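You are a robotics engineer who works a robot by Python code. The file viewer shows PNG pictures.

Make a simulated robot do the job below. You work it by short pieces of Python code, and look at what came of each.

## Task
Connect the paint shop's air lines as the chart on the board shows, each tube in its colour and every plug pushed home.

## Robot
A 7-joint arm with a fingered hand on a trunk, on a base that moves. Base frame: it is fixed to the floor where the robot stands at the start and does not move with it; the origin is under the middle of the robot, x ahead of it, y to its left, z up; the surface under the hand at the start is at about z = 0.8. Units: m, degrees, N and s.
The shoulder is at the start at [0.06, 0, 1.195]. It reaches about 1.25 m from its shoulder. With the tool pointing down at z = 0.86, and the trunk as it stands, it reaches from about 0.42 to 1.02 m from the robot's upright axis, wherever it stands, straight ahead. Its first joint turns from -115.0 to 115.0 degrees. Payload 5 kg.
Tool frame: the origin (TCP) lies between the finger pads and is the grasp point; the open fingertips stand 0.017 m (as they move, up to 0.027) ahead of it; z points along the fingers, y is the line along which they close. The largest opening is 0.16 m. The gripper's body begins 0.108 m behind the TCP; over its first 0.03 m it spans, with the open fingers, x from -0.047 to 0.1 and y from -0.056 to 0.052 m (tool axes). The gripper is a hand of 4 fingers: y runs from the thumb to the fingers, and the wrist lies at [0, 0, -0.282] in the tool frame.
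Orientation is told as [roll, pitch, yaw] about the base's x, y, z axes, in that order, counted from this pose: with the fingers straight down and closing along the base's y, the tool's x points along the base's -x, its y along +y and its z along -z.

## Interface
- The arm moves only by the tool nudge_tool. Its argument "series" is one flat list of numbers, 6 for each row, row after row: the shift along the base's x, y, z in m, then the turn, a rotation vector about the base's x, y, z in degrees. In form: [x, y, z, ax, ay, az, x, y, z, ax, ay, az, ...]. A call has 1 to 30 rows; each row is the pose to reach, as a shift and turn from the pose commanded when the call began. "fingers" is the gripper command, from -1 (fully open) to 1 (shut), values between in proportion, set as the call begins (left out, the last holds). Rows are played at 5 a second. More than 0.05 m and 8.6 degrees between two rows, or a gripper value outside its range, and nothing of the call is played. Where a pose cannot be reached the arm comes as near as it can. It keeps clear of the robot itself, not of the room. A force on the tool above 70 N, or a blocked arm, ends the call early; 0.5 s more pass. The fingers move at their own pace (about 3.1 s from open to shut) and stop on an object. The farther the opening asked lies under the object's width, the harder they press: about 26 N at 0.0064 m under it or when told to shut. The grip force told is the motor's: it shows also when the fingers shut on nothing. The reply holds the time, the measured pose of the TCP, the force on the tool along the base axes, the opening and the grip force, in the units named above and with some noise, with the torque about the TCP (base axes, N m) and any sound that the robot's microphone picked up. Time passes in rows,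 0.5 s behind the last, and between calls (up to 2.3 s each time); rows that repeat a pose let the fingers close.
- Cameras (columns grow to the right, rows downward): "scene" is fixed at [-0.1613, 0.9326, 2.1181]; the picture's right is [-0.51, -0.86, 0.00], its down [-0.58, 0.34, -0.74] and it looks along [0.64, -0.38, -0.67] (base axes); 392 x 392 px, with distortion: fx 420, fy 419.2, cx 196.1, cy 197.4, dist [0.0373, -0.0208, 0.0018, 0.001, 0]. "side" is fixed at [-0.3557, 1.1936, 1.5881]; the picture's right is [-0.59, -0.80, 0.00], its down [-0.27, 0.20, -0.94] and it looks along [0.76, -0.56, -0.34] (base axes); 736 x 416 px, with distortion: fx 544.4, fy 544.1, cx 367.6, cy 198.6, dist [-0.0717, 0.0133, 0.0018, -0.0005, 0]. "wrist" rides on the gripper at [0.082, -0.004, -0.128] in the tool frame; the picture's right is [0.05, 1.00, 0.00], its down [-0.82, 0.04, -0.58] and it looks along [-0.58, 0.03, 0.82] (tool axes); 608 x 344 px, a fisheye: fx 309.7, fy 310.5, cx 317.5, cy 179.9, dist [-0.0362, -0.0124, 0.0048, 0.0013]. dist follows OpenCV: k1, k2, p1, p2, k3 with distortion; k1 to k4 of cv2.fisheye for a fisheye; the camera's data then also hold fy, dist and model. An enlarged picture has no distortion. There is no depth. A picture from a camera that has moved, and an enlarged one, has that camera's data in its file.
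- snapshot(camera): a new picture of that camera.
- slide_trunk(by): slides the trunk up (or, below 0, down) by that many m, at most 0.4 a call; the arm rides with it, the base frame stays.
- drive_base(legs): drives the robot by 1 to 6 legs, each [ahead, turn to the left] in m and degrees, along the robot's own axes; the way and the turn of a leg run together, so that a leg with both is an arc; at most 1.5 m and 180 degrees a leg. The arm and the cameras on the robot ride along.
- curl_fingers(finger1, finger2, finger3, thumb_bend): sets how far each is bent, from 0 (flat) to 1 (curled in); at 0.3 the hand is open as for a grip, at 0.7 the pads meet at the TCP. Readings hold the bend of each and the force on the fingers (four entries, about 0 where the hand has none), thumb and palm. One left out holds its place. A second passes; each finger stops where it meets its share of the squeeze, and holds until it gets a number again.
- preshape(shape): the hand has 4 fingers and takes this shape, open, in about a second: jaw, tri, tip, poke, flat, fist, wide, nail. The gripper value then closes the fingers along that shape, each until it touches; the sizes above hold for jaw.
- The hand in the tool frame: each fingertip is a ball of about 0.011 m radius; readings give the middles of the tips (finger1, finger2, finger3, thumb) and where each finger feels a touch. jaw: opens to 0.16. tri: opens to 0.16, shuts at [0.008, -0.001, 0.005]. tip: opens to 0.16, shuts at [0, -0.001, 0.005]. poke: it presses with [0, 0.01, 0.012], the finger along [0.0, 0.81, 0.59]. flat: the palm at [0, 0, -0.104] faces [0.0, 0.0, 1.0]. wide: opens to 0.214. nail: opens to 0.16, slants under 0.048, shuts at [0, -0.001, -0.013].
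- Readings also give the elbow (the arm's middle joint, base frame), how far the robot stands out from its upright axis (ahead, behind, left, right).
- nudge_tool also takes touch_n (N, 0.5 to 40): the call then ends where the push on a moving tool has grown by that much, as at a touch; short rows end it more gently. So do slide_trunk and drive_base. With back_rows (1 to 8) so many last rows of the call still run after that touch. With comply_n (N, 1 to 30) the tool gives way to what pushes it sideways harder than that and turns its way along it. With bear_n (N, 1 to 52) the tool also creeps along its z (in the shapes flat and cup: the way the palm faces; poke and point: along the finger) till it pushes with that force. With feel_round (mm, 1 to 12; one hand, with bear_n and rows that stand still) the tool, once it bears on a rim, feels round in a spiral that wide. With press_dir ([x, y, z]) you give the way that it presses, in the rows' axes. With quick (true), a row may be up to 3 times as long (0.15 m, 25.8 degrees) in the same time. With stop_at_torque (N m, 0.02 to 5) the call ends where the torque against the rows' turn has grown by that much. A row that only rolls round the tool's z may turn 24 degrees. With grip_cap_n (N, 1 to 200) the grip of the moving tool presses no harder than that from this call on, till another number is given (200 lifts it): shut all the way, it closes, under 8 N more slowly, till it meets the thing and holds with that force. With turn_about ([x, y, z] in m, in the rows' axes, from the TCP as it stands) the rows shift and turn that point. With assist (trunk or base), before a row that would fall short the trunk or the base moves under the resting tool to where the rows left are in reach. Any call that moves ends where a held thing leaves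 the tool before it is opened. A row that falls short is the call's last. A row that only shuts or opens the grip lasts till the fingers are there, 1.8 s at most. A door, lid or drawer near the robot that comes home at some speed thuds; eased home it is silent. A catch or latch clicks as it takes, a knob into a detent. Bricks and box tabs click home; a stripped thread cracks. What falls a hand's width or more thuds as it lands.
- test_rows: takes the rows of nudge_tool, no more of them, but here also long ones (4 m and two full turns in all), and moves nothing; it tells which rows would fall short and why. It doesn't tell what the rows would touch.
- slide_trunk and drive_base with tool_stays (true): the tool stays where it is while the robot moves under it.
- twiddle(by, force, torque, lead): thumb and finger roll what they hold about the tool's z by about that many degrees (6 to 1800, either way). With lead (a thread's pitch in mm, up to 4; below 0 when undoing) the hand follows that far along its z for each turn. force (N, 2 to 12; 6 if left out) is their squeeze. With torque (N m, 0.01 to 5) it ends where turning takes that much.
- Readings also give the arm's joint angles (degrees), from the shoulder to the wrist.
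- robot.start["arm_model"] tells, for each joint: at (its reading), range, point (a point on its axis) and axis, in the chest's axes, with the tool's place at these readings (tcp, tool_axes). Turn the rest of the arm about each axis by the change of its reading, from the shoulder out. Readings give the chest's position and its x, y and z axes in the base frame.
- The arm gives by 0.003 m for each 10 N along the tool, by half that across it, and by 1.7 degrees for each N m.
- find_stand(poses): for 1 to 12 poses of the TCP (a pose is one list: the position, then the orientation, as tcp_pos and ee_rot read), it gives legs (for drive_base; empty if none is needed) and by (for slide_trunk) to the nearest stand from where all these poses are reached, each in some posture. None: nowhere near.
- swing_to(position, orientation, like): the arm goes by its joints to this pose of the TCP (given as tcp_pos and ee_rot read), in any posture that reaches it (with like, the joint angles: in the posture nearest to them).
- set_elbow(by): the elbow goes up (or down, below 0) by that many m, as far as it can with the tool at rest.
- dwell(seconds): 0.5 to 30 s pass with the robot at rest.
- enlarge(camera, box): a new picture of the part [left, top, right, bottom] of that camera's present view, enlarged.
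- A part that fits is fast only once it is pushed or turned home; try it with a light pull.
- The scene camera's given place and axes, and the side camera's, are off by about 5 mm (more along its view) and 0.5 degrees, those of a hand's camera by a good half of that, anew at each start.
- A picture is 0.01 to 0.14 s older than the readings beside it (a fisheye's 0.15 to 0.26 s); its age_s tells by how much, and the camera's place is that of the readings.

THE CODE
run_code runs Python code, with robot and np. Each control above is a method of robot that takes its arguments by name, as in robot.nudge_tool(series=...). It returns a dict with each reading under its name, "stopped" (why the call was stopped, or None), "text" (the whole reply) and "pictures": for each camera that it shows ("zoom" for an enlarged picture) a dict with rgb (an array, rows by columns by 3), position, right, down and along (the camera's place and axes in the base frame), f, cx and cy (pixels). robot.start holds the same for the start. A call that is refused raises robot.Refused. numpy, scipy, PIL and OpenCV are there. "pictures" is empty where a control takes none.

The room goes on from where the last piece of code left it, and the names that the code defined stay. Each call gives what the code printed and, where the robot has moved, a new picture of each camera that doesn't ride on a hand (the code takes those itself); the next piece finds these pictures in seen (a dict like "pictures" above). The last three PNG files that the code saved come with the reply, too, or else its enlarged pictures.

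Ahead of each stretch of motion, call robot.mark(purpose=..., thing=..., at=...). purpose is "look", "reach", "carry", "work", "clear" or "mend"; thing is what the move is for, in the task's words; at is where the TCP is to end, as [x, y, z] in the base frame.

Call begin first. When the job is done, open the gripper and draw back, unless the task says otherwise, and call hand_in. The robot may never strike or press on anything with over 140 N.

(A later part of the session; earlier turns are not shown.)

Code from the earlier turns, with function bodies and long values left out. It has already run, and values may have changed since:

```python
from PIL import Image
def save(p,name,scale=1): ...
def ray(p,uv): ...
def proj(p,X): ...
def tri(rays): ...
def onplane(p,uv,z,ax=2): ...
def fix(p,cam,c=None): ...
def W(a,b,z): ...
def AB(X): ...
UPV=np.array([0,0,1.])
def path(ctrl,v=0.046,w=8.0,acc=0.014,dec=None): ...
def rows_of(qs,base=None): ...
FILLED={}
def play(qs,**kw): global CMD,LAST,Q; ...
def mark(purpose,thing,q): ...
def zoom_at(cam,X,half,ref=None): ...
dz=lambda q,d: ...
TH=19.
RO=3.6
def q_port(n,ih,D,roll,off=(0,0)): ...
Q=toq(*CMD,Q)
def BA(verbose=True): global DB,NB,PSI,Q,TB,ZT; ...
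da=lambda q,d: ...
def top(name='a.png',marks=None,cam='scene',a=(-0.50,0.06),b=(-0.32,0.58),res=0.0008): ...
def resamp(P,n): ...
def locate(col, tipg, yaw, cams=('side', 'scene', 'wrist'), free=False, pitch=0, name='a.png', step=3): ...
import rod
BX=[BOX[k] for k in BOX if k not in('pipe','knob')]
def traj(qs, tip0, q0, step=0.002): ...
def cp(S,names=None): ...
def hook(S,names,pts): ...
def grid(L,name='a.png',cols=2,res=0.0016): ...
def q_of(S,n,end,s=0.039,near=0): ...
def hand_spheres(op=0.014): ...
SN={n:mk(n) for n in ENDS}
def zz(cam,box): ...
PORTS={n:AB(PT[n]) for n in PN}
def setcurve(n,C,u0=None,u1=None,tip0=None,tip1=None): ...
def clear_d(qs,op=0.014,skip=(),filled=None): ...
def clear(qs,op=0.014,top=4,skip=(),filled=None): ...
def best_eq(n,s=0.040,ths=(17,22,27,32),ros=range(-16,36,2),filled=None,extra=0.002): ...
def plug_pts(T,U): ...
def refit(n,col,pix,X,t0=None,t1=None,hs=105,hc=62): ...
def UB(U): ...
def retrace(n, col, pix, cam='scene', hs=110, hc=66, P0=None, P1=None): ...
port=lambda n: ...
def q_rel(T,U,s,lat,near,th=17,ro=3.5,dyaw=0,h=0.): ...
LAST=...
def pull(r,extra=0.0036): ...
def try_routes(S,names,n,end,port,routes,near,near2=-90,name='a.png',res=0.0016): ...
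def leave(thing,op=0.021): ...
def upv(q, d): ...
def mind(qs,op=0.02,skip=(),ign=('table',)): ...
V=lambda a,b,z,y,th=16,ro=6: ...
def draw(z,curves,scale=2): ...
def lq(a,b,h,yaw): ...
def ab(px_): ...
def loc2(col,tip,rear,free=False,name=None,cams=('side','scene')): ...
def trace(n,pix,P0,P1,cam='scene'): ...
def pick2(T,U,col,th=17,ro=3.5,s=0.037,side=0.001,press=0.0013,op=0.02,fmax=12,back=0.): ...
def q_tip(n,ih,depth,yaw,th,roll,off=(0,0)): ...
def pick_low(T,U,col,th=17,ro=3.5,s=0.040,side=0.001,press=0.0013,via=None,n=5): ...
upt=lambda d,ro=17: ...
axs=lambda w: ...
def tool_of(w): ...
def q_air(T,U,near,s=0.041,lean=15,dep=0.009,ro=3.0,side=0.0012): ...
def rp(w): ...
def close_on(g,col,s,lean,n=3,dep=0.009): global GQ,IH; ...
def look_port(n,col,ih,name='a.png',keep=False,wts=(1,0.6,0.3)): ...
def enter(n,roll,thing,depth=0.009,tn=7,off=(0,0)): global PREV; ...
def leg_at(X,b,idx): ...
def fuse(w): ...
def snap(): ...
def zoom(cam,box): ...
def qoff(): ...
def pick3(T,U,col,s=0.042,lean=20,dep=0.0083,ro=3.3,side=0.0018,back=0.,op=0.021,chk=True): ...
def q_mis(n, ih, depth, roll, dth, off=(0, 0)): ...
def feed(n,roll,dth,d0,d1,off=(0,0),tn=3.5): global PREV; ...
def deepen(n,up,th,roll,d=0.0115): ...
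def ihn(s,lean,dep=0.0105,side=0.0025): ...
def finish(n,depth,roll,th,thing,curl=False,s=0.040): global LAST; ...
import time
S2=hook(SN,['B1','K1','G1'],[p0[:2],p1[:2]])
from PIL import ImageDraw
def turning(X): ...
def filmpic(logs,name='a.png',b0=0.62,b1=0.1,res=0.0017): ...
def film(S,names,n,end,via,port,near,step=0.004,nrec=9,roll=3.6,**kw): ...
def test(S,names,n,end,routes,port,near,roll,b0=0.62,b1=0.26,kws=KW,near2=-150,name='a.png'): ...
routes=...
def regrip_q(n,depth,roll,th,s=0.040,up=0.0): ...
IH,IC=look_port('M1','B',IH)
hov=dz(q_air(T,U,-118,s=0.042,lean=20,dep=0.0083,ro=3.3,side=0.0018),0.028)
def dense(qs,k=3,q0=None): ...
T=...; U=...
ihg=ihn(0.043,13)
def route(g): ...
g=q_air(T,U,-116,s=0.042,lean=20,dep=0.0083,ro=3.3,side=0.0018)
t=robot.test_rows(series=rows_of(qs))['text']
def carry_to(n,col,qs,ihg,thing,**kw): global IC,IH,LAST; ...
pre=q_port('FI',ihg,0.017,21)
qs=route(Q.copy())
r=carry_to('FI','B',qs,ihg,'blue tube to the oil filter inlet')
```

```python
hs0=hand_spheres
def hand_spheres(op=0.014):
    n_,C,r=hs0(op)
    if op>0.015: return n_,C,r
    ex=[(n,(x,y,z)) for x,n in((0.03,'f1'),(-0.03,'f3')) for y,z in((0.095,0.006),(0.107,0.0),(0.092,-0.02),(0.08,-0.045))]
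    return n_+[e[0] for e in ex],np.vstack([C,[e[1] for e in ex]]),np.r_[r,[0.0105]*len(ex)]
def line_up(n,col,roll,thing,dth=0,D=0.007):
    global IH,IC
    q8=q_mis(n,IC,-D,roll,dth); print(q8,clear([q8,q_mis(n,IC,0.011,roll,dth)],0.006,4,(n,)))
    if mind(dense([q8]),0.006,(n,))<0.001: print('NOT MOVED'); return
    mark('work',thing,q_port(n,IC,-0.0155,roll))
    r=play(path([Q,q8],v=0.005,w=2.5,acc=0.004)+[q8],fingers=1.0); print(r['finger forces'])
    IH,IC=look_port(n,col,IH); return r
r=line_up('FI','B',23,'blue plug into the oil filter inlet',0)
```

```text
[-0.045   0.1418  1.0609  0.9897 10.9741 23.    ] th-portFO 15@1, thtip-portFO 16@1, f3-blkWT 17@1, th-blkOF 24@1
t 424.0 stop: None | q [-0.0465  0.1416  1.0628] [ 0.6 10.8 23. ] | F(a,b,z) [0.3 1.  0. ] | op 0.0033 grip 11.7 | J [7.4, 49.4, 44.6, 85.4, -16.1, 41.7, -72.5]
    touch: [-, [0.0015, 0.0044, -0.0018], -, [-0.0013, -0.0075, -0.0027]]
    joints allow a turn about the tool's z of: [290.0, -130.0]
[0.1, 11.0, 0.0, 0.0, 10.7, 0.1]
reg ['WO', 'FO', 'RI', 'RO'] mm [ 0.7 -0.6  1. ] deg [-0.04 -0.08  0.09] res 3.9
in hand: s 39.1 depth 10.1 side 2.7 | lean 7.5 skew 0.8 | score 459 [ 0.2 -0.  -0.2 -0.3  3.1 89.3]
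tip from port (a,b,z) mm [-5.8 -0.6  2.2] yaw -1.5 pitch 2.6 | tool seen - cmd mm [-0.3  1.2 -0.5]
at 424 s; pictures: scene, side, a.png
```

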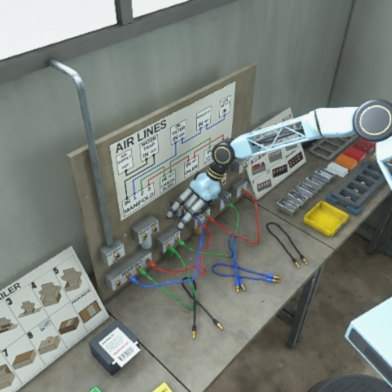

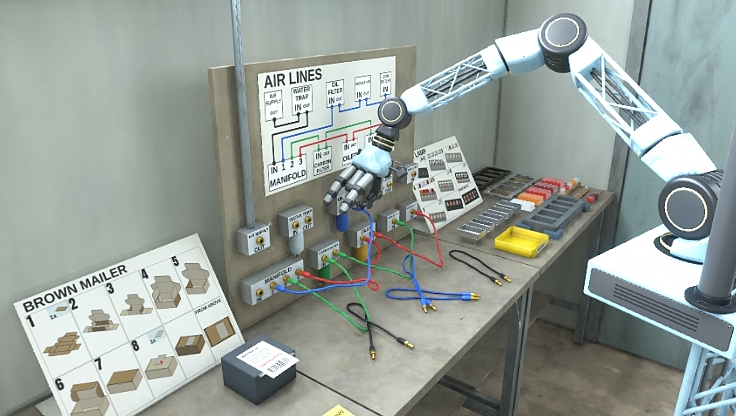

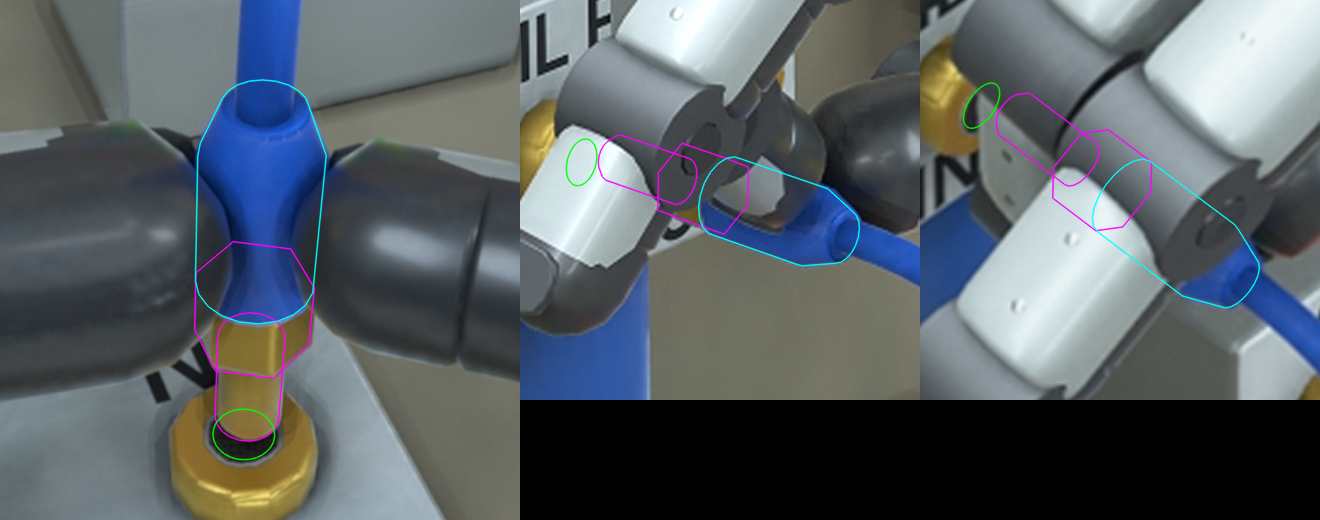

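```python
r=feed('FI',23,0,-0.0045,0.013,off=(0.0003,-0.0008),tn=8)
```

```text
th-portFO 13@11, thtip-portFO 14@11, f3-blkWT 14@11
t 427.4 stop: stopped in row 12: the force on the tool changed by as much as was asked; the commanded pose now lies on the row's line, as far along as the tool got | q [-0.0298  0.1418  1.0592] [ 1.1  7.9 23. ] | F(a,b,z) [-2.3 -0.1  0.1] | op 0.0027 grip 25.4 | J [5.8, 52.5, 44.6, 79.4, -16.0, 47.7, -74.0]
    touch: [-, [0.001, 0.0052, -0.0006], -, [-0.0017, -0.0089, -0.0005]]
    joints allow a turn about the tool's z of: [290.0, -120.0]
    stopped in row 12: the force on the tool changed by as much as was asked; the commanded pose now lies on the row's line, as far along as the tool got
[0.0, 20.9, 0.0, 0.0, 21.1, 0.0]
   tip by readings mm [ 9.6  0.1 -1.6] yaw 0.0 pitch 0.1
at 427 s; pictures: scene, side, b.png
```

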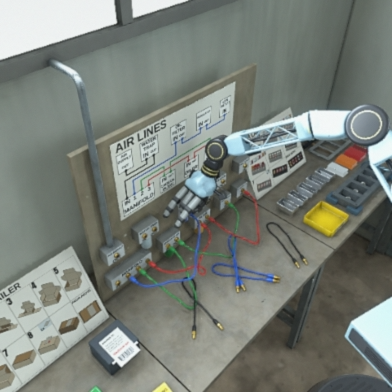

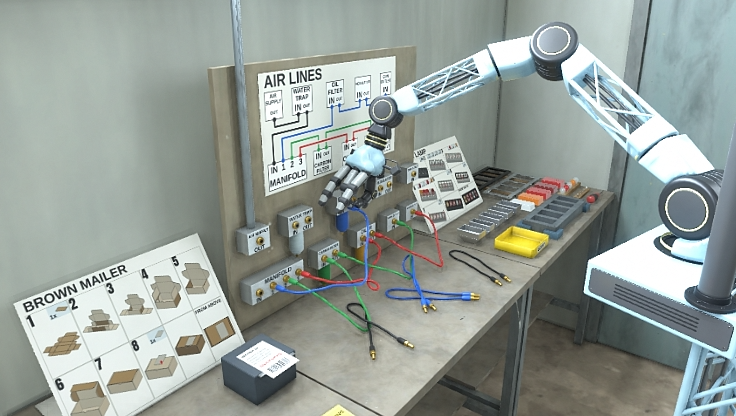

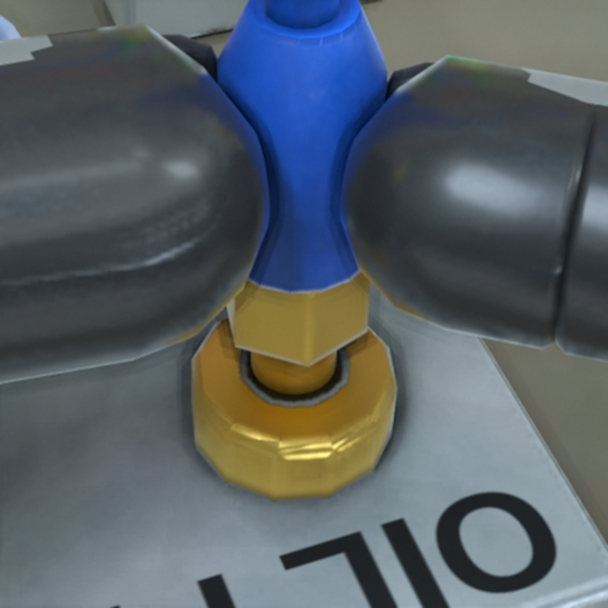

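```python
r=finish('FI',0.010,24,15,'blue plug in the oil filter inlet')
```

```text
offset [-0.3  1.  -0.7]
th-portFO 19@0, thtip-portFO 20@0, f3-blkWT 22@0 | home f3-blkWT 11@0, th-portFO 12@0, thtip-portFO 13@0
t 430.0 stop: None | q [-0.0283  0.1454  1.0523] [-0.2 14.9 23.9] | F(a,b,z) [-0.3  0.9 -0.4] | op 0.0208 grip 0.0 | J [6.7, 49.8, 43.4, 86.4, -16.8, 35.5, -71.0]
    joints allow a turn about the tool's z of: [290.0, -130.0]
t 431.7 stop: None | q [-0.0284  0.1454  1.052 ] [-0.2 14.8 23.9] | F(a,b,z) [ 0.2 -0.8  0. ] | op 0.0078 grip 25.8 | J [6.6, 49.8, 43.3, 86.4, -16.8, 35.5, -70.9]
    mean force: [0.12, -0.15, 0.11]
    touch: [-, [0.0002, 0.0065, -0.0121], -, [0.0009, -0.0088, -0.0118]]
    joints allow a turn about the tool's z of: [290.0, -130.0]
[0.0, 20.3, 0.1, 0.0, 20.5, 0.0] [-0.0001, 0.0125, -0.0127] [0.001, -0.0178, -0.0149]
t 433.6 stop: None | q [-0.021   0.1444  1.0508] [-0.2 14.8 23.9] | F(a,b,z) [-16.4  -1.2  -0.3] | op 0.0084 grip 26.2 | J [6.1, 50.7, 43.2, 84.6, -17.0, 36.5, -71.2]
    touch: [-, [0.0001, 0.0057, -0.0135], -, [0.0, -0.0079, -0.0118]]
    joints allow a turn about the tool's z of: [290.0, -130.0]
    heard: snap
[0.1, 22.1, 0.0, 0.0, 22.8, 0.1]
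t 434.6 stop: None | q [-0.0225  0.1436  1.0517] [-0.3 15.2 23.8] | F(a,b,z) [7.5 0.2 0.4] | op 0.008 grip 25.9 | J [6.4, 50.2, 43.2, 85.3, -16.9, 35.9, -71.1]
    touch: [-, [0.0004, 0.0065, -0.0129], -, [0.0004, -0.008, -0.0117]]
    joints allow a turn about the tool's z of: [290.0, -130.0]
SNAPPED
at 435 s; pictures: scene, side, b.png
```

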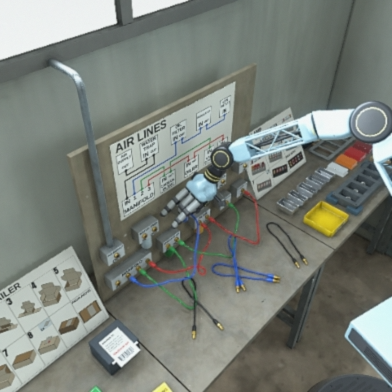

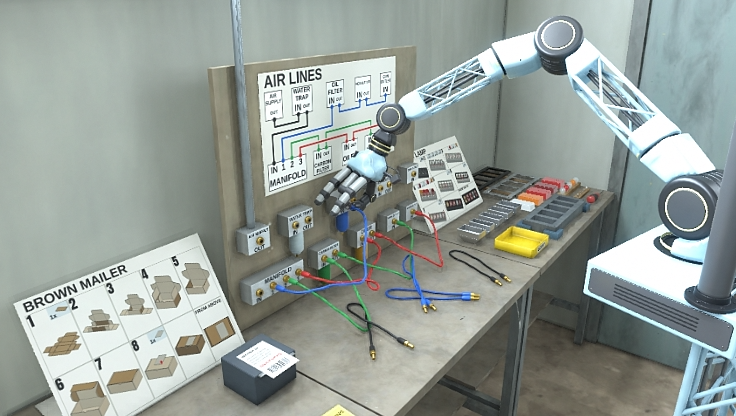

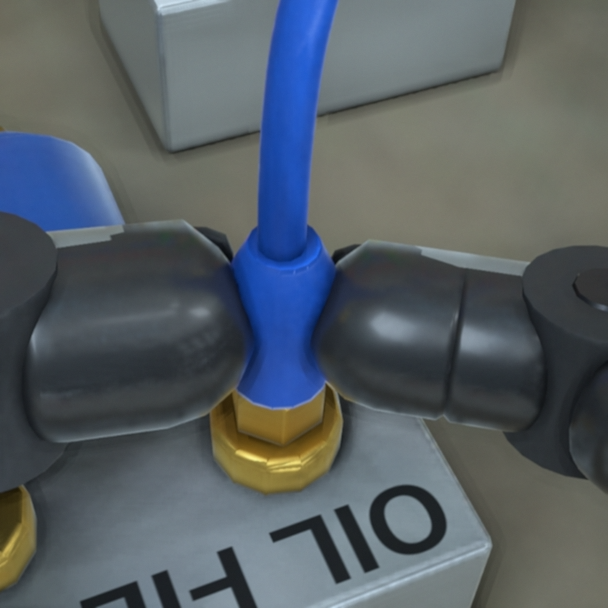

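```python
FILLED['FI']='B'
X=W(-0.17,0.03,0.82)
save(zoom_at('side',X,75),'a.png'); save(zoom_at('scene',X,45),'b.png',2)
_=top('t0.png')
```

```text
at 435 s; pictures: a.png, b.png, t0.png
```

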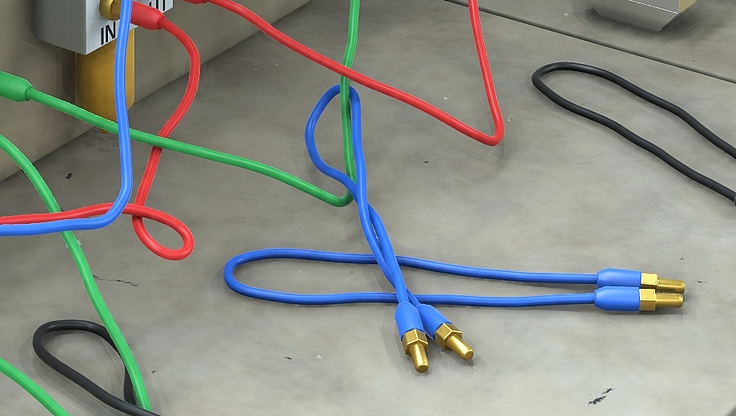

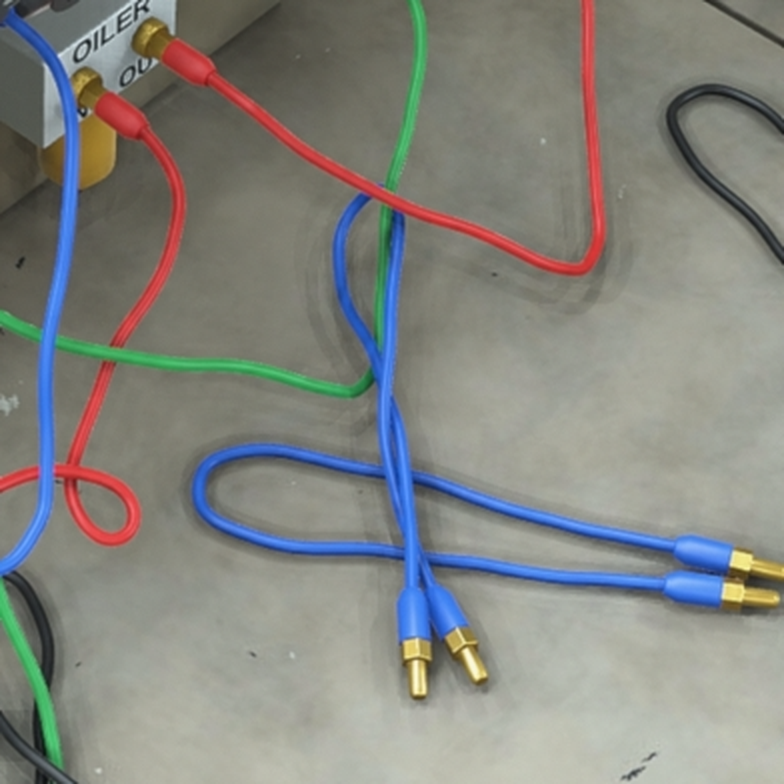

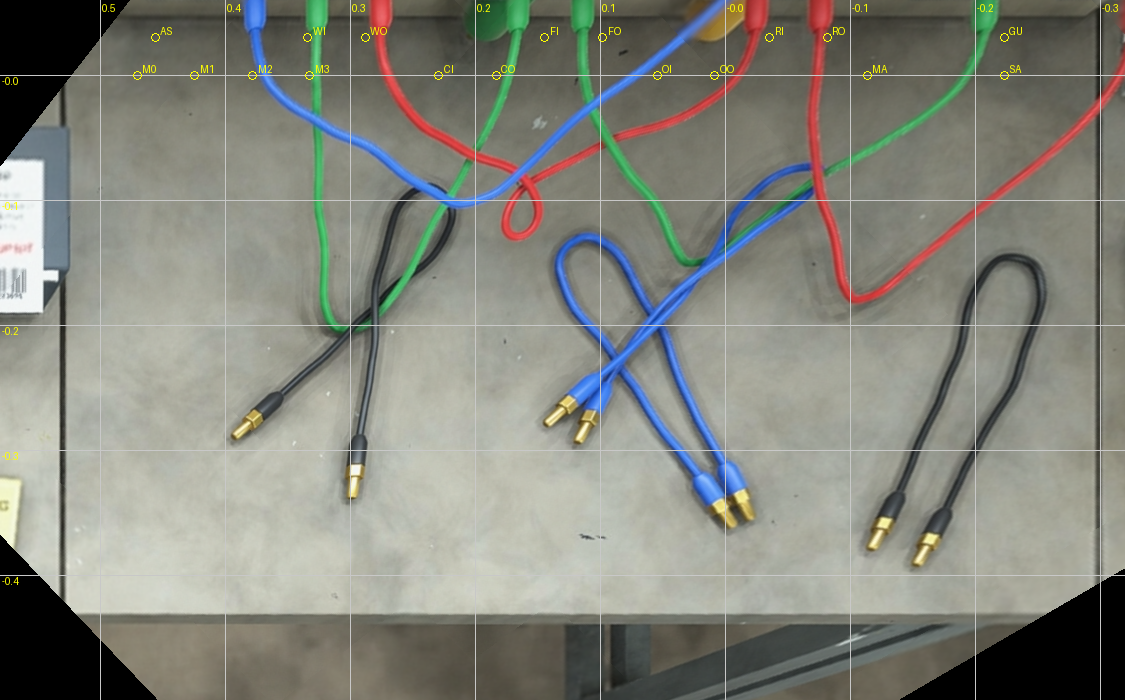

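```python
def show(S,names,X,name='a.png',hs=85,hc=48):
    ims=[]
    for cam,h,sc in(('side',hs,1),('scene',hc,1.5)):
        z=zoom_at(cam,X,h); f_=fix(z,cam); im=Image.fromarray(z['rgb']); im=im.resize((int(im.width*sc),int(im.height*sc)),Image.LANCZOS); d=ImageDraw.Draw(im)
        for n in names:
            P=[tuple(np.array(proj(f_,W(*x)))*sc) for x in S[n].X]; d.line(P,fill=(255,0,255) if n[0]!='R' else (255,255,0),width=1); d.text(P[0],n+':0',fill=(0,0,0)); d.text(P[-1],n+':1',fill=(0,0,0))
        ims.append(np.array(im))
    H=max(i.shape[0] for i in ims); Image.fromarray(np.hstack([np.pad(i,((0,H-i.shape[0]),(0,0),(0,0))) for i in ims])).save(name)
show(SN,['B3','G2','B2','R1','R2'],W(-0.17,0.03,0.82))
print(np.round(SN['B3'].X,3)); print(SN['G2'].pin.keys(),SN['R2'].pin.keys(),SN['G1'].pin.keys(),SN['R1'].pin.keys())
X=W(-0.25,0.1,0.81); zs=zoom_at('side',X,30); zc=zoom_at('scene',X,20); save(zs,'b.png'); save(zc,'c.png',2)
```

```text
[[-0.278  0.141  0.803]
 [-0.244  0.105  0.81 ]
 [-0.228  0.089  0.818]
 [-0.211  0.073  0.823]
 [-0.193  0.057  0.828]
 [-0.175  0.042  0.831]
 [-0.156  0.027  0.83 ]
 [-0.136  0.015  0.826]
 [-0.117  0.002  0.821]
 [-0.099 -0.015  0.822]
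 [-0.091 -0.032  0.835]
 [-0.102 -0.04   0.853]
 [-0.122 -0.029  0.858]
 [-0.136 -0.009  0.857]
 [-0.149  0.011  0.857]
 [-0.163  0.031  0.854]
 [-0.177  0.049  0.848]
 [-0.192  0.065  0.839]
 [-0.209  0.078  0.828]
 [-0.228  0.088  0.818]
 [-0.248  0.097  0.809]
 [-0.294  0.118  0.805]]
dict_keys([0, 1]) dict_keys([0, 1]) dict_keys([0, 1]) dict_keys([1, 0])
at 435 s; pictures: a.png, b.png, c.png
```

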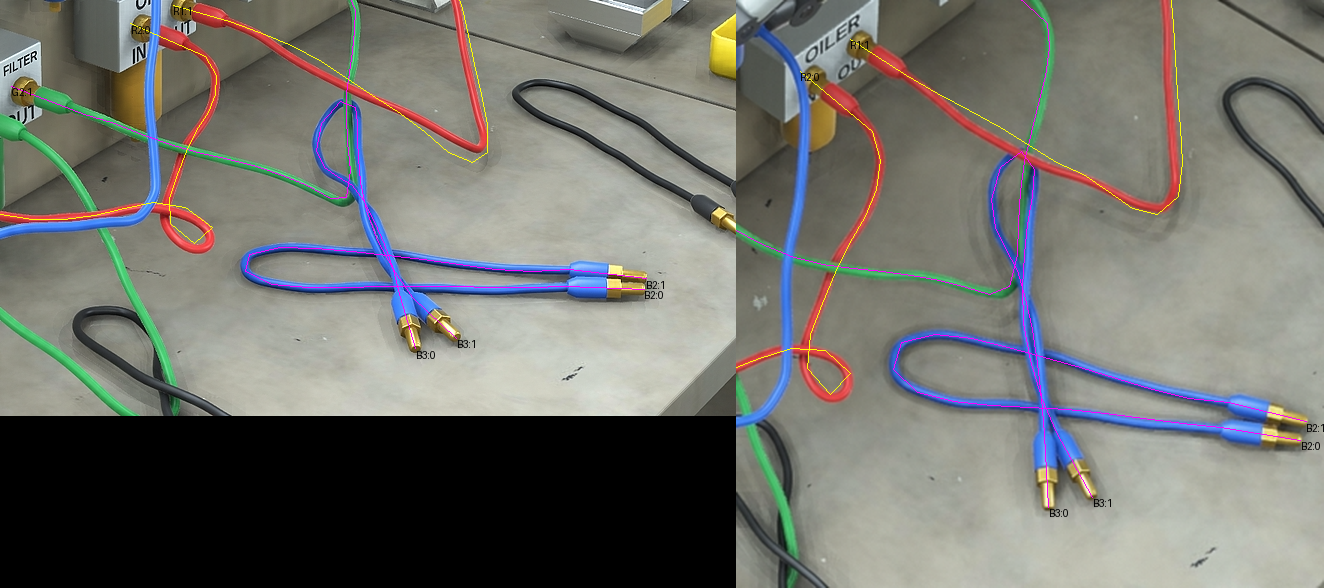

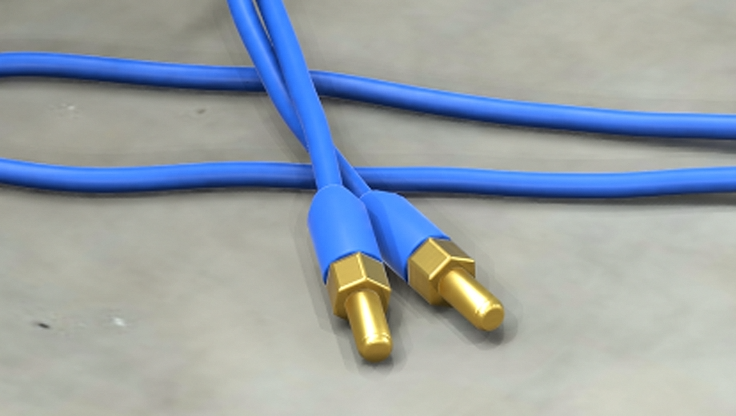

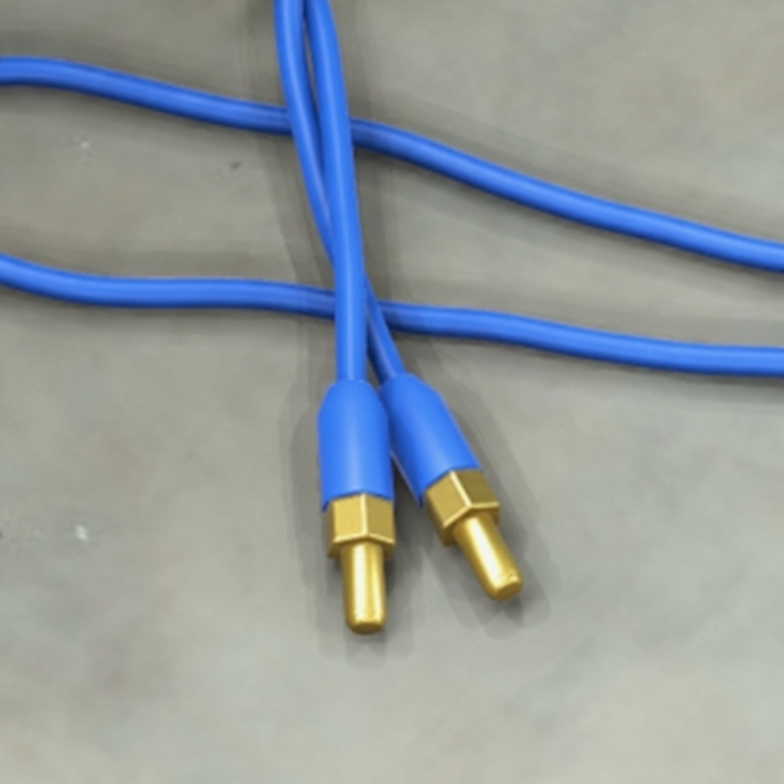

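```python
Px=loc2('B',(546,424),(598,378),free=True); Py=loc2('B',(577,443),(603,388),free=True)
Px=locate('B',AB(Px[0]),133,cams=('side','scene'),free=True,pitch=-8,name='a.png')[:2]
Py=locate('B',AB(Py[0]),155,cams=('side','scene'),free=True,pitch=-4,name='b.png')[:2]
# B1 as it now hangs
S_=film(S2,['B1'],'B1',1,routes['Q'],'M1',64,roll=-10)[0]
S_=film(S_,['B1'],'B1',0,[(-0.30,0.24,0.96,-85,5),(-0.22,0.18,1.05,-30,12)],'FI',-116,roll=21)[0]; SN['B1']=S_['B1']
T,U=Px; l=np.cross(UPV,U); l/=np.linalg.norm(l)
p0=AB(T-U*0.008+l*0.015); p1=AB(T-U*0.030-l*0.040)
t0=time.time(); S3=hook(SN,['B3','G2','B2'],[p0[:2],p1[:2]]); print(time.time()-t0)
grid([SN,S3],'c.png',cols=2,res=0.0013)
```

```text
B tip [-0.2766  0.1387  0.7965] yaw 135.5 pitch -33.8 score 829
B tip [-0.2932  0.1135  0.8001] yaw 168.8 pitch -20.7 score 829
B tip [-0.2753  0.1369  0.7946] yaw 136.2 pitch -37.9 score 827
B tip [-0.2881  0.1057  0.7965] yaw 195.2 pitch -35.3 score 853
1.666733980178833
at 435 s; pictures: a.png, b.png, c.png
```

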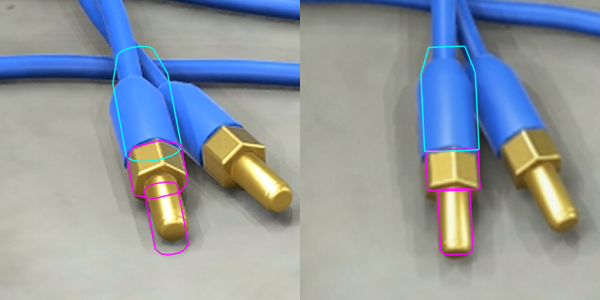

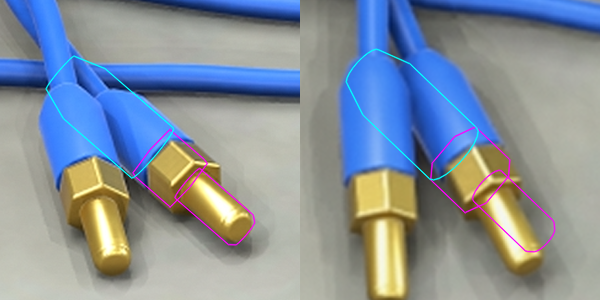

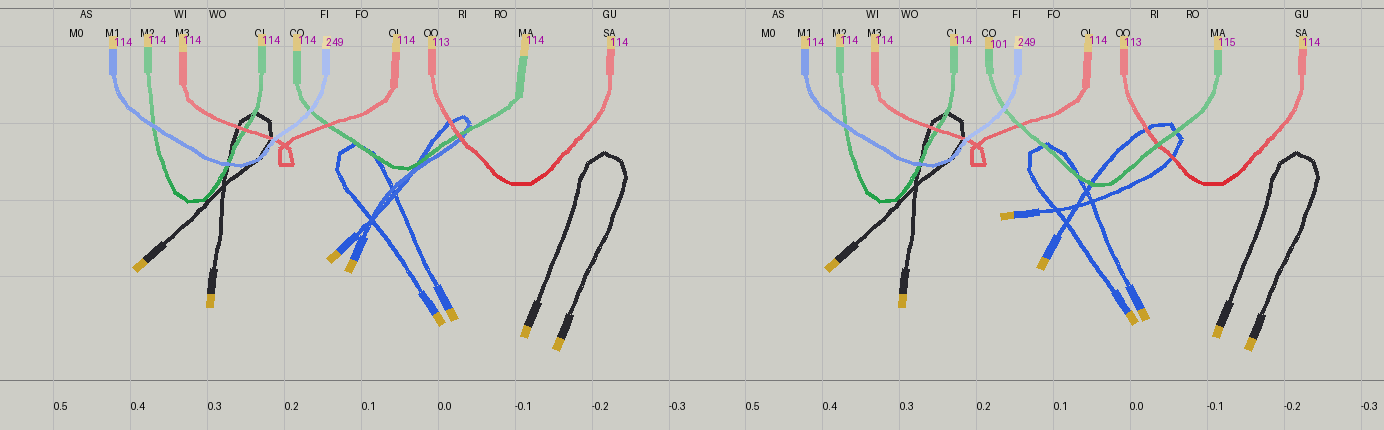

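```python
fs,fc=fix(zs,'side'),fix(zc,'scene')
def T3(a_,b_,s=2): X,e=tri([ray(fs,a_),ray(fc,(b_[0]/s,b_[1]/s))]); print(AB(X),np.round(e[0],4)); return X
xt,xr=T3((376,351),(366,624)),T3((331,192),(351,384)); yt,yr=T3((491,318),(508,588)),T3((372,199),(396,381))
un=lambda v:v/np.linalg.norm(v)
Px=(xt,un(xt-xr)); Py=(yt,un(yt-yr)); print(np.linalg.norm(xt-xr),np.linalg.norm(yt-yr),UB(Px[1]),UB(Py[1]))
print(np.round(SN['G2'].X[4:15],3))
X=W(-0.135,0.005,0.84); zs=zoom_at('side',X,48); zc=zoom_at('scene',X,26); save(zs,'b.png'); save(zc,'c.png',2)
```

```text
[-0.278   0.1414  0.8032] 0.0
[-0.245   0.1075  0.8156] 0.0002
[-0.2932  0.1176  0.8056] 0.0001
[-0.2493  0.0975  0.8107] 0.0003
0.04890861882594359 0.048576296577551074 [-0.6738  0.6941 -0.2535] [-0.904   0.4143 -0.1056]
[[-0.101 -0.055  0.886]
 [-0.111 -0.037  0.879]
 [-0.12  -0.02   0.871]
 [-0.13  -0.003  0.863]
 [-0.142  0.011  0.852]
 [-0.152  0.024  0.839]
 [-0.16   0.04   0.827]
 [-0.158  0.058  0.835]
 [-0.15   0.073  0.847]
 [-0.14   0.088  0.858]
 [-0.129  0.104  0.868]]
at 435 s; pictures: b.png, c.png
```

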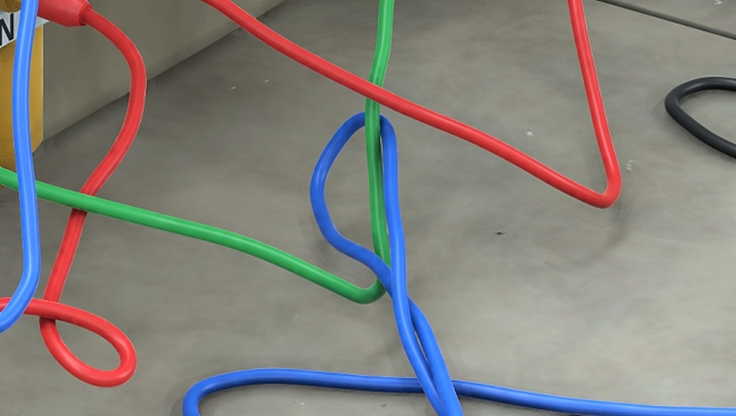

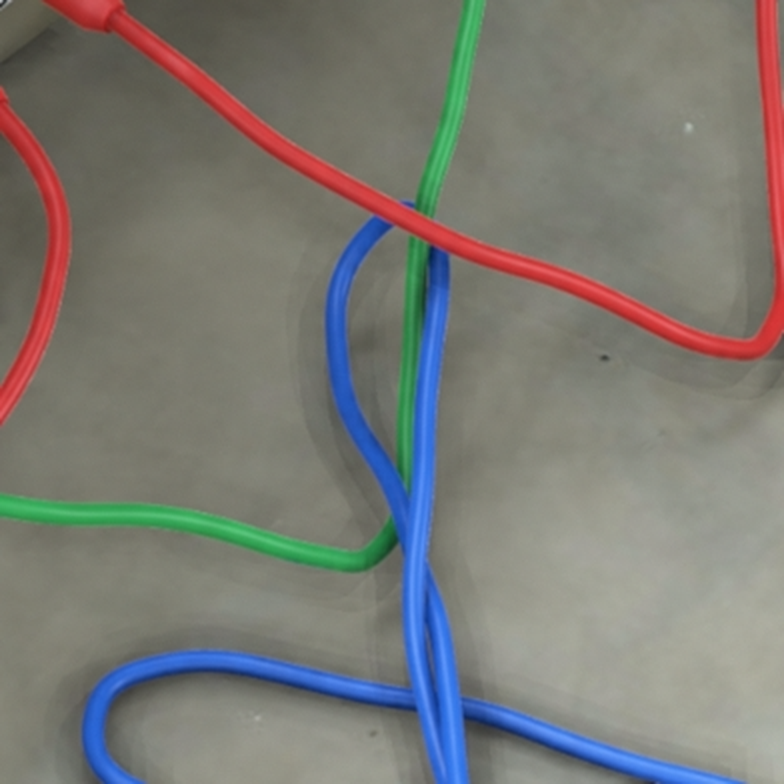

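```python
fs,fc=fix(zs,'side'),fix(zc,'scene')
A_=T3((372,118),(415,207)); T3((383,270),(402,505)); T3((368,296),(362,563)); T3((318,190),(336,310))
def onz(pix): return [onplane(fc,(u/2,v/2),z) for u,v,z in pix]
xl=onz([(455,760,0.830),(447,650,0.838),(428,575,0.843),(402,505,0.845),(368,445,0.841),(342,385,0.836),(336,310,0.833),(355,250,0.835),(390,213,0.842)])
yl=onz([(420,205,0.849),(438,240,0.858),(434,320,0.863),(425,420,0.862),(420,510,0.857),(411,600,0.848),(418,690,0.834),(430,770,0.823)])
C=np.array([xt-Px[1]*0.05]+xl+yl+[yt-Py[1]*0.05]); L_=np.r_[0,np.cumsum(np.linalg.norm(np.diff(C,axis=0),axis=1))]; print(np.round(L_,3))
C=resamp(C,41); setcurve('B3',C,UB(Px[1]),UB(Py[1]),AB(xt),AB(yt))
show(SN,['B3','G2'],W(-0.17,0.03,0.82),hs=70,hc=40)
S3=dict(SN); sub=cp(SN,['B3','G2','B2']); rod.simulate(sub,steps=40,boxes=BX); S3.update(sub)
show(S3,['B3','G2'],W(-0.17,0.03,0.82),'b.png',hs=70,hc=40)
```

```text
[-0.1032 -0.0443  0.8508] 0.0016
[-0.156   0.0249  0.8275] 0.0001
[-0.1626  0.0479  0.8283] 0.0011
[-0.098  -0.0165  0.8275] 0.0
[0.    0.035 0.066 0.088 0.111 0.136 0.163 0.193 0.215 0.229 0.24  0.263 0.298 0.333 0.36  0.385 0.408 0.428 0.464]
at 435 s; pictures: a.png, b.png
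```

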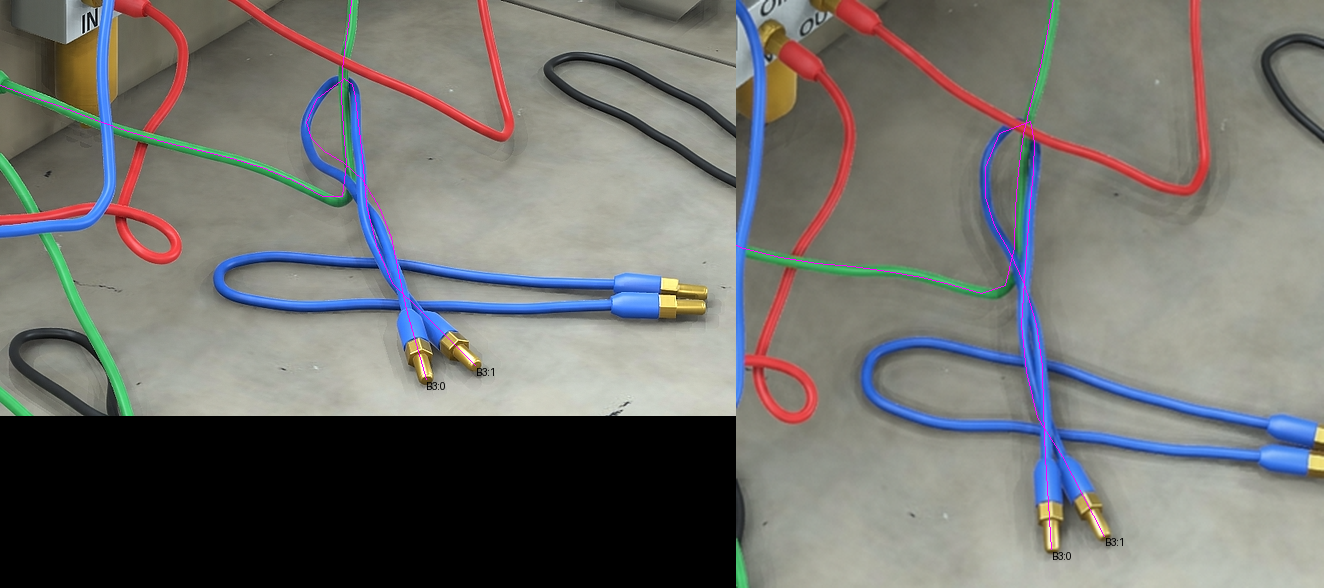

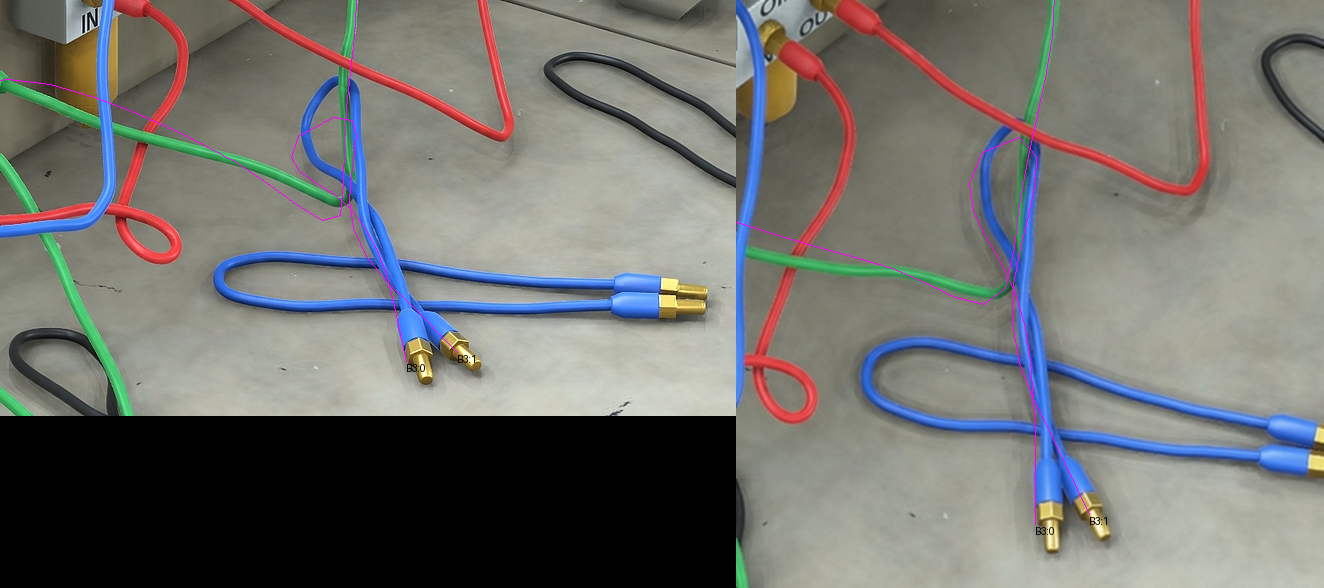

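```python
def run(S,names,n,end,via,near,step=0.004,nrec=4,steps=10,**kw):
    S=dict(S); sub=cp(S,names); q0,tip=q_of(sub,n,end,near=near)
    C=[q0,dz(q0,0.025)]+[np.r_[v[:4],TH,v[4] if len(v)>4 else RO] for v in via]
    qs=path(C); tj=traj(qs,tip,q0,step)
    log=rod.simulate(sub,move=(n,end,tj),steps=steps,boxes=BX,rec=max(1,len(tj)//nrec),**kw)
    S.update(sub); F=[{**{k:v.X for k,v in S.items()},**{k:X[i*22:(i+1)*22] for i,k in enumerate(sub)}} for X in log[1:nrec]]+[S]
    return S,F,len(qs)
def grid2(L,name='a.png',cols=4,res=0.0016,b=(0.4,-0.2)):
    ims=[rod.picture(S,PORTS,res=res)[:,int((0.57-b[0])/res):int((0.57-b[1])/res)] for S in L]
    while len(ims)%cols: ims.append(ims[0]*0)
    Image.fromarray(np.vstack([np.hstack(ims[i:i+cols]) for i in range(0,len(ims),cols)])).save(name)
T,U=Px; l=un(np.cross(UPV,U))
p0=AB(T-U*0.008+l*0.015); p1=AB(T-U*0.028-l*0.036)
NM=['B3','G2','B2']; S4=hook(S3,NM,[p0[:2],p1[:2]]); t0=time.time()
print(q_of(S4,'B3',0,near=130)[0],q_of(S4,'B3',1,near=-200)[0])
ex={'X1':(0,130,[(-0.30,0.2,0.86,130),(-0.45,0.33,0.9,135)]),
    'X2':(0,130,[(-0.30,0.12,0.87,140),(-0.52,0.08,0.9,150)]),
    'Y1':(1,-200,[(-0.33,0.06,0.85,-170),(-0.45,-0.12,0.88,-140)]),
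    'Y2':(1,-200,[(-0.35,0.11,0.85,-195),(-0.55,0.12,0.88,-185)])}
FF=[S4]*0
for k,(e,nr,v) in ex.items():
    S_,F,nq=run(S4,NM,'B3',e,v,nr); FF+=F; print(k,nq,time.time()-t0)
grid2(FF)
```

```text
[ -0.2297   0.11     0.817  128.0497  19.       3.6   ] [  -0.2377    0.0965    0.8136 -206.9469   19.        3.6   ]
X1 11 3.2596378326416016
X2 10 6.364819765090942
Y1 12 9.156307458877563
Y2 11 12.144132614135742
at 435 s; pictures: a.png
```

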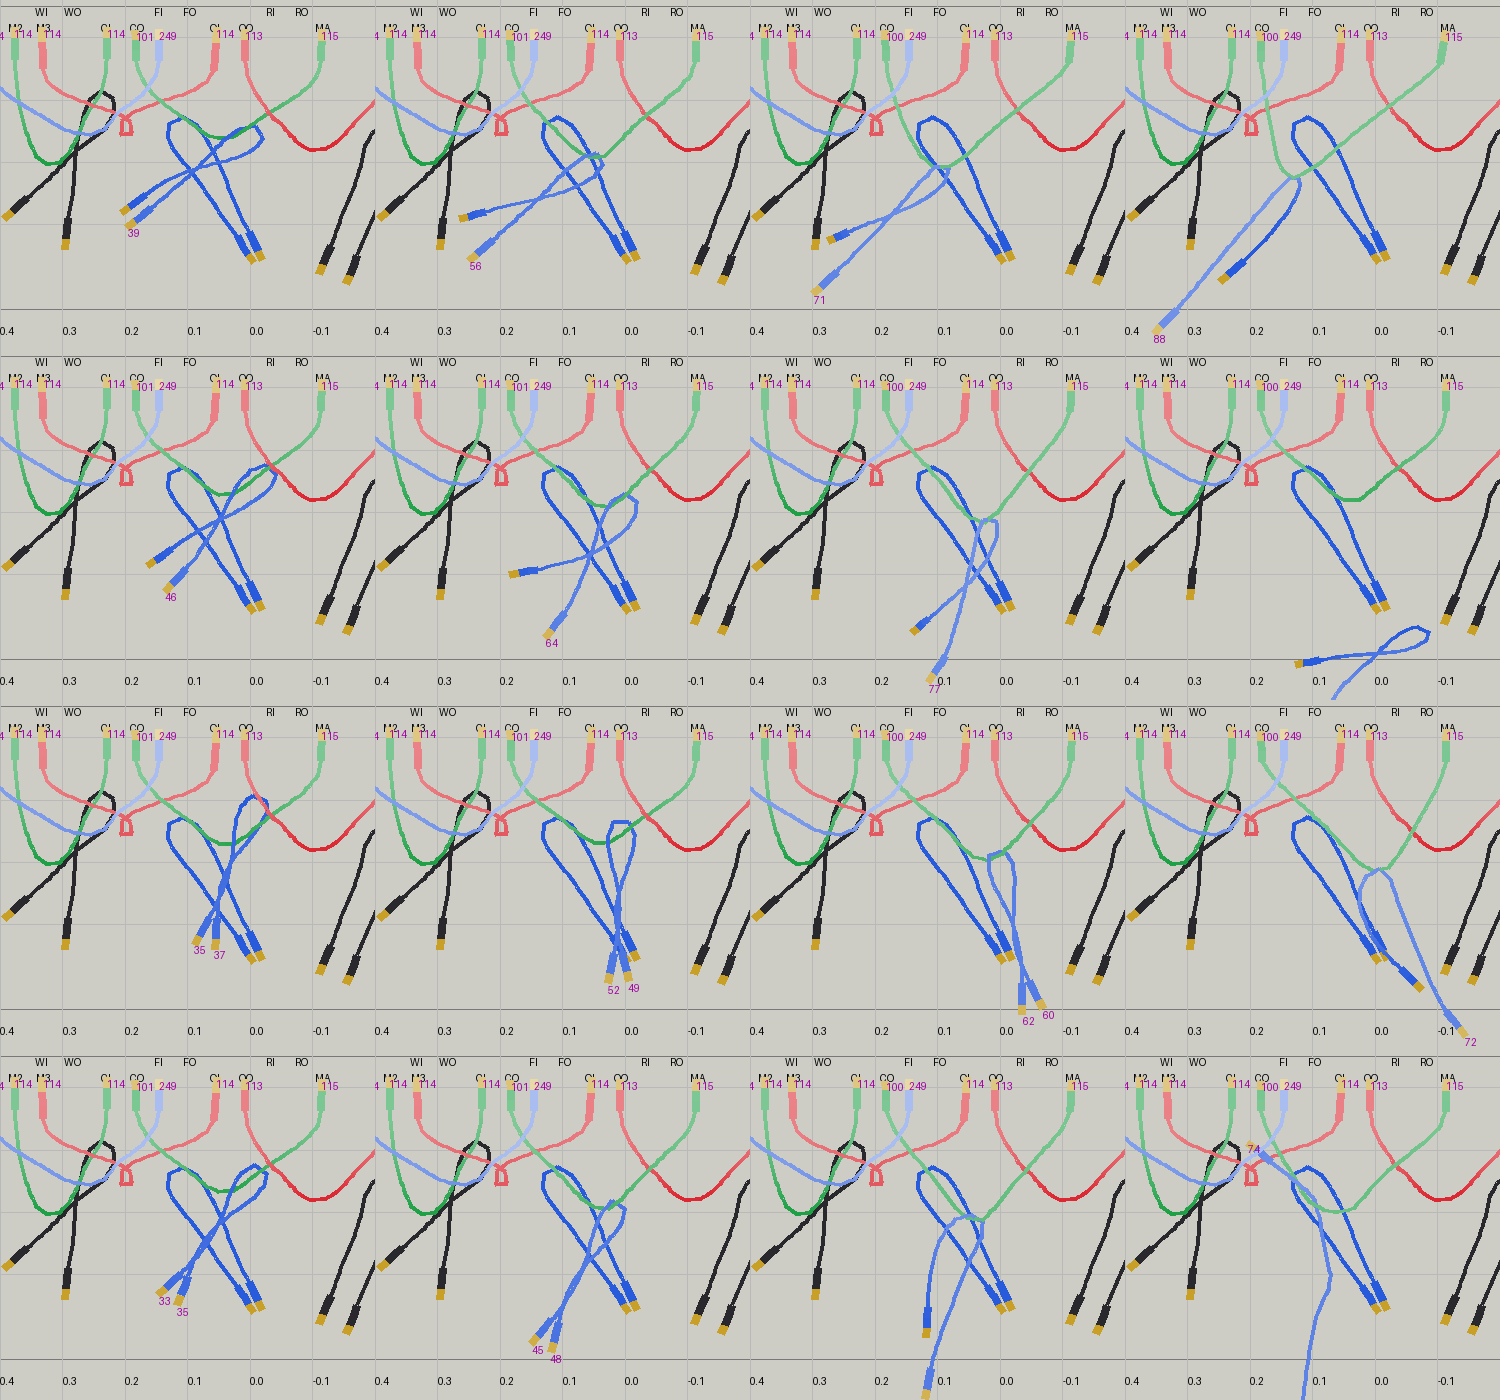

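```python
src=open('rod.py').read()
print(src[:900])
src2=src.replace("its=4,rec=None,post=None):","its=4,rec=None,post=None,ks=1500.,kc=150.,FL=None):").replace("ks=1500.; kc=150.; ","")
src2=src2.replace("        V=X-X0; mx=","        if FL is not None and move: FL.append(-kp*(X[k*NN+(NN-1)*e]-pins[(k,e)][0]))\n        V=X-X0; mx=").replace("3e3*","kp*").replace("I3=np.eye(3); ar=","kp=2*ks; I3=np.eye(3); ar=")
ns={}; exec(src2,ns); rod.simulate=ns['simulate']
def run(S,names,n,end,via,near,step=0.004,nrec=4,steps=10,**kw):
    S=dict(S); sub=cp(S,names); q0,tip=q_of(sub,n,end,near=near)
    C=[q0,dz(q0,0.025)]+[np.r_[v[:4],TH,v[4] if len(v)>4 else RO] for v in via]
    qs=path(C); tj=traj(qs,tip,q0,step); FL=[]
    log=rod.simulate(sub,move=(n,end,tj),steps=steps,boxes=BX,rec=max(1,len(tj)//nrec),FL=FL,**kw)
    S.update(sub); F=[{**{k:v.X for k,v in S.items()},**{k:X[i*22:(i+1)*22] for i,k in enumerate(sub)}} for X in log[1:nrec]]+[S]
    f=np.linalg.norm(FL,axis=1); print('pull',np.round([np.median(c) for c in np.array_split(f,14)],1),'max %.1f'%np.percentile(f,98))
    return S,F,len(qs)
def front(S,names,res=0.0016,b=(0.4,-0.2),a=(0.05,-0.55)):
    w_=int((b[0]-b[1])/res); h=int(0.6/res); im=Image.new('RGB',(w_,2*h),(215,215,210)); d=ImageDraw.Draw(im)
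    for f,dep,y0 in((lambda p:((b[0]-p[1])/res,(a[0]-p[0])/res),2,0),(lambda p:((b[0]-p[1])/res,h+(1.39-p[2])/res),0,h)):
        SG=[]
        for n in names:
            X=S[n].X if hasattr(S[n],'X') else S[n]
            for i in range(21):
                for k in range(3):
                    p,q=X[i]+(X[i+1]-X[i])*k/3,X[i]+(X[i+1]-X[i])*(k+1)/3
                    SG.append(((p[dep]+q[dep])*(1 if dep==2 else -1),p,q,{'G':(30,160,70),'R':(220,40,50),'B':(40,90,220),'K':(40,40,45)}[n[0]] if not(n==names[0] and i>10) else (120,170,255),7 if i in(0,20) else 3))
        for z,p,q,c,w in sorted(SG,key=lambda s:s[0]): d.line([f(p),f(q)],fill=c,width=w)
    d.line([(0,0),(0,2*h)],fill=(0,0,0)); d.line([(0,(a[0]+.435)/res),(w_,(a[0]+.435)/res)],fill=(90,90,90)); d.line([(0,h),(w_,h)],fill=(0,0,0))
    return np.array(im)
def strip(rows,names,name='a.png',**kw): Image.fromarray(np.vstack([np.hstack([front(S,names,**kw) for S in F]) for F in rows])).save(name)
HK=dict(ks=15000.,kc=3000.,its=5)
NM=['B3','G2']; t0=time.time(); RW=[]
for k,(e,nr,v) in {'XU':(0,130,[(-0.23,0.12,0.95,125),(-0.17,0.1,1.15,90),(-0.15,0.08,1.38,50)]),
                   'XF':(0,130,[(-0.30,0.16,0.95,125),(-0.36,0.2,1.15,110),(-0.4,0.22,1.38,90)])}.items():
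    S_,F,nq=run(S3,NM,'B3',e,v,nr,step=0.002,nrec=6,**HK); RW.append(F); print(k,nq,time.time()-t0)
strip(RW,NM,res=0.0018,b=(0.32,-0.15))
```

```text
import numpy as np, scipy.sparse as sp
from scipy.sparse.linalg import splu
from scipy.spatial.transform import Rotation as Rot
from scipy.interpolate import CubicSpline
from PIL import Image, ImageDraw
NS=21; NN=22; LT=0.457/19
LEN=np.r_[0.05,[LT]*19,0.05]; RS=np.r_[0.006,[0.003]*19,0.006]; RN=np.r_[0.0058,0.0067,[0.003]*18,0.0067,0.0058]
    d=np.dif
pull [ 0.4  0.7  0.7  0.7  0.8  1.   1.2  1.1  1.3  2.5  6.3 12.  24.8 59.4] max 71.7
XU 16 10.066575765609741
pull [ 0.4  0.6  0.6  0.8  1.4  3.   6.6 11.7 18.3 57.9  1.4  1.1  0.8  0.8] max 84.4
XF 17 20.05118417739868
at 435 s; pictures: a.png
```

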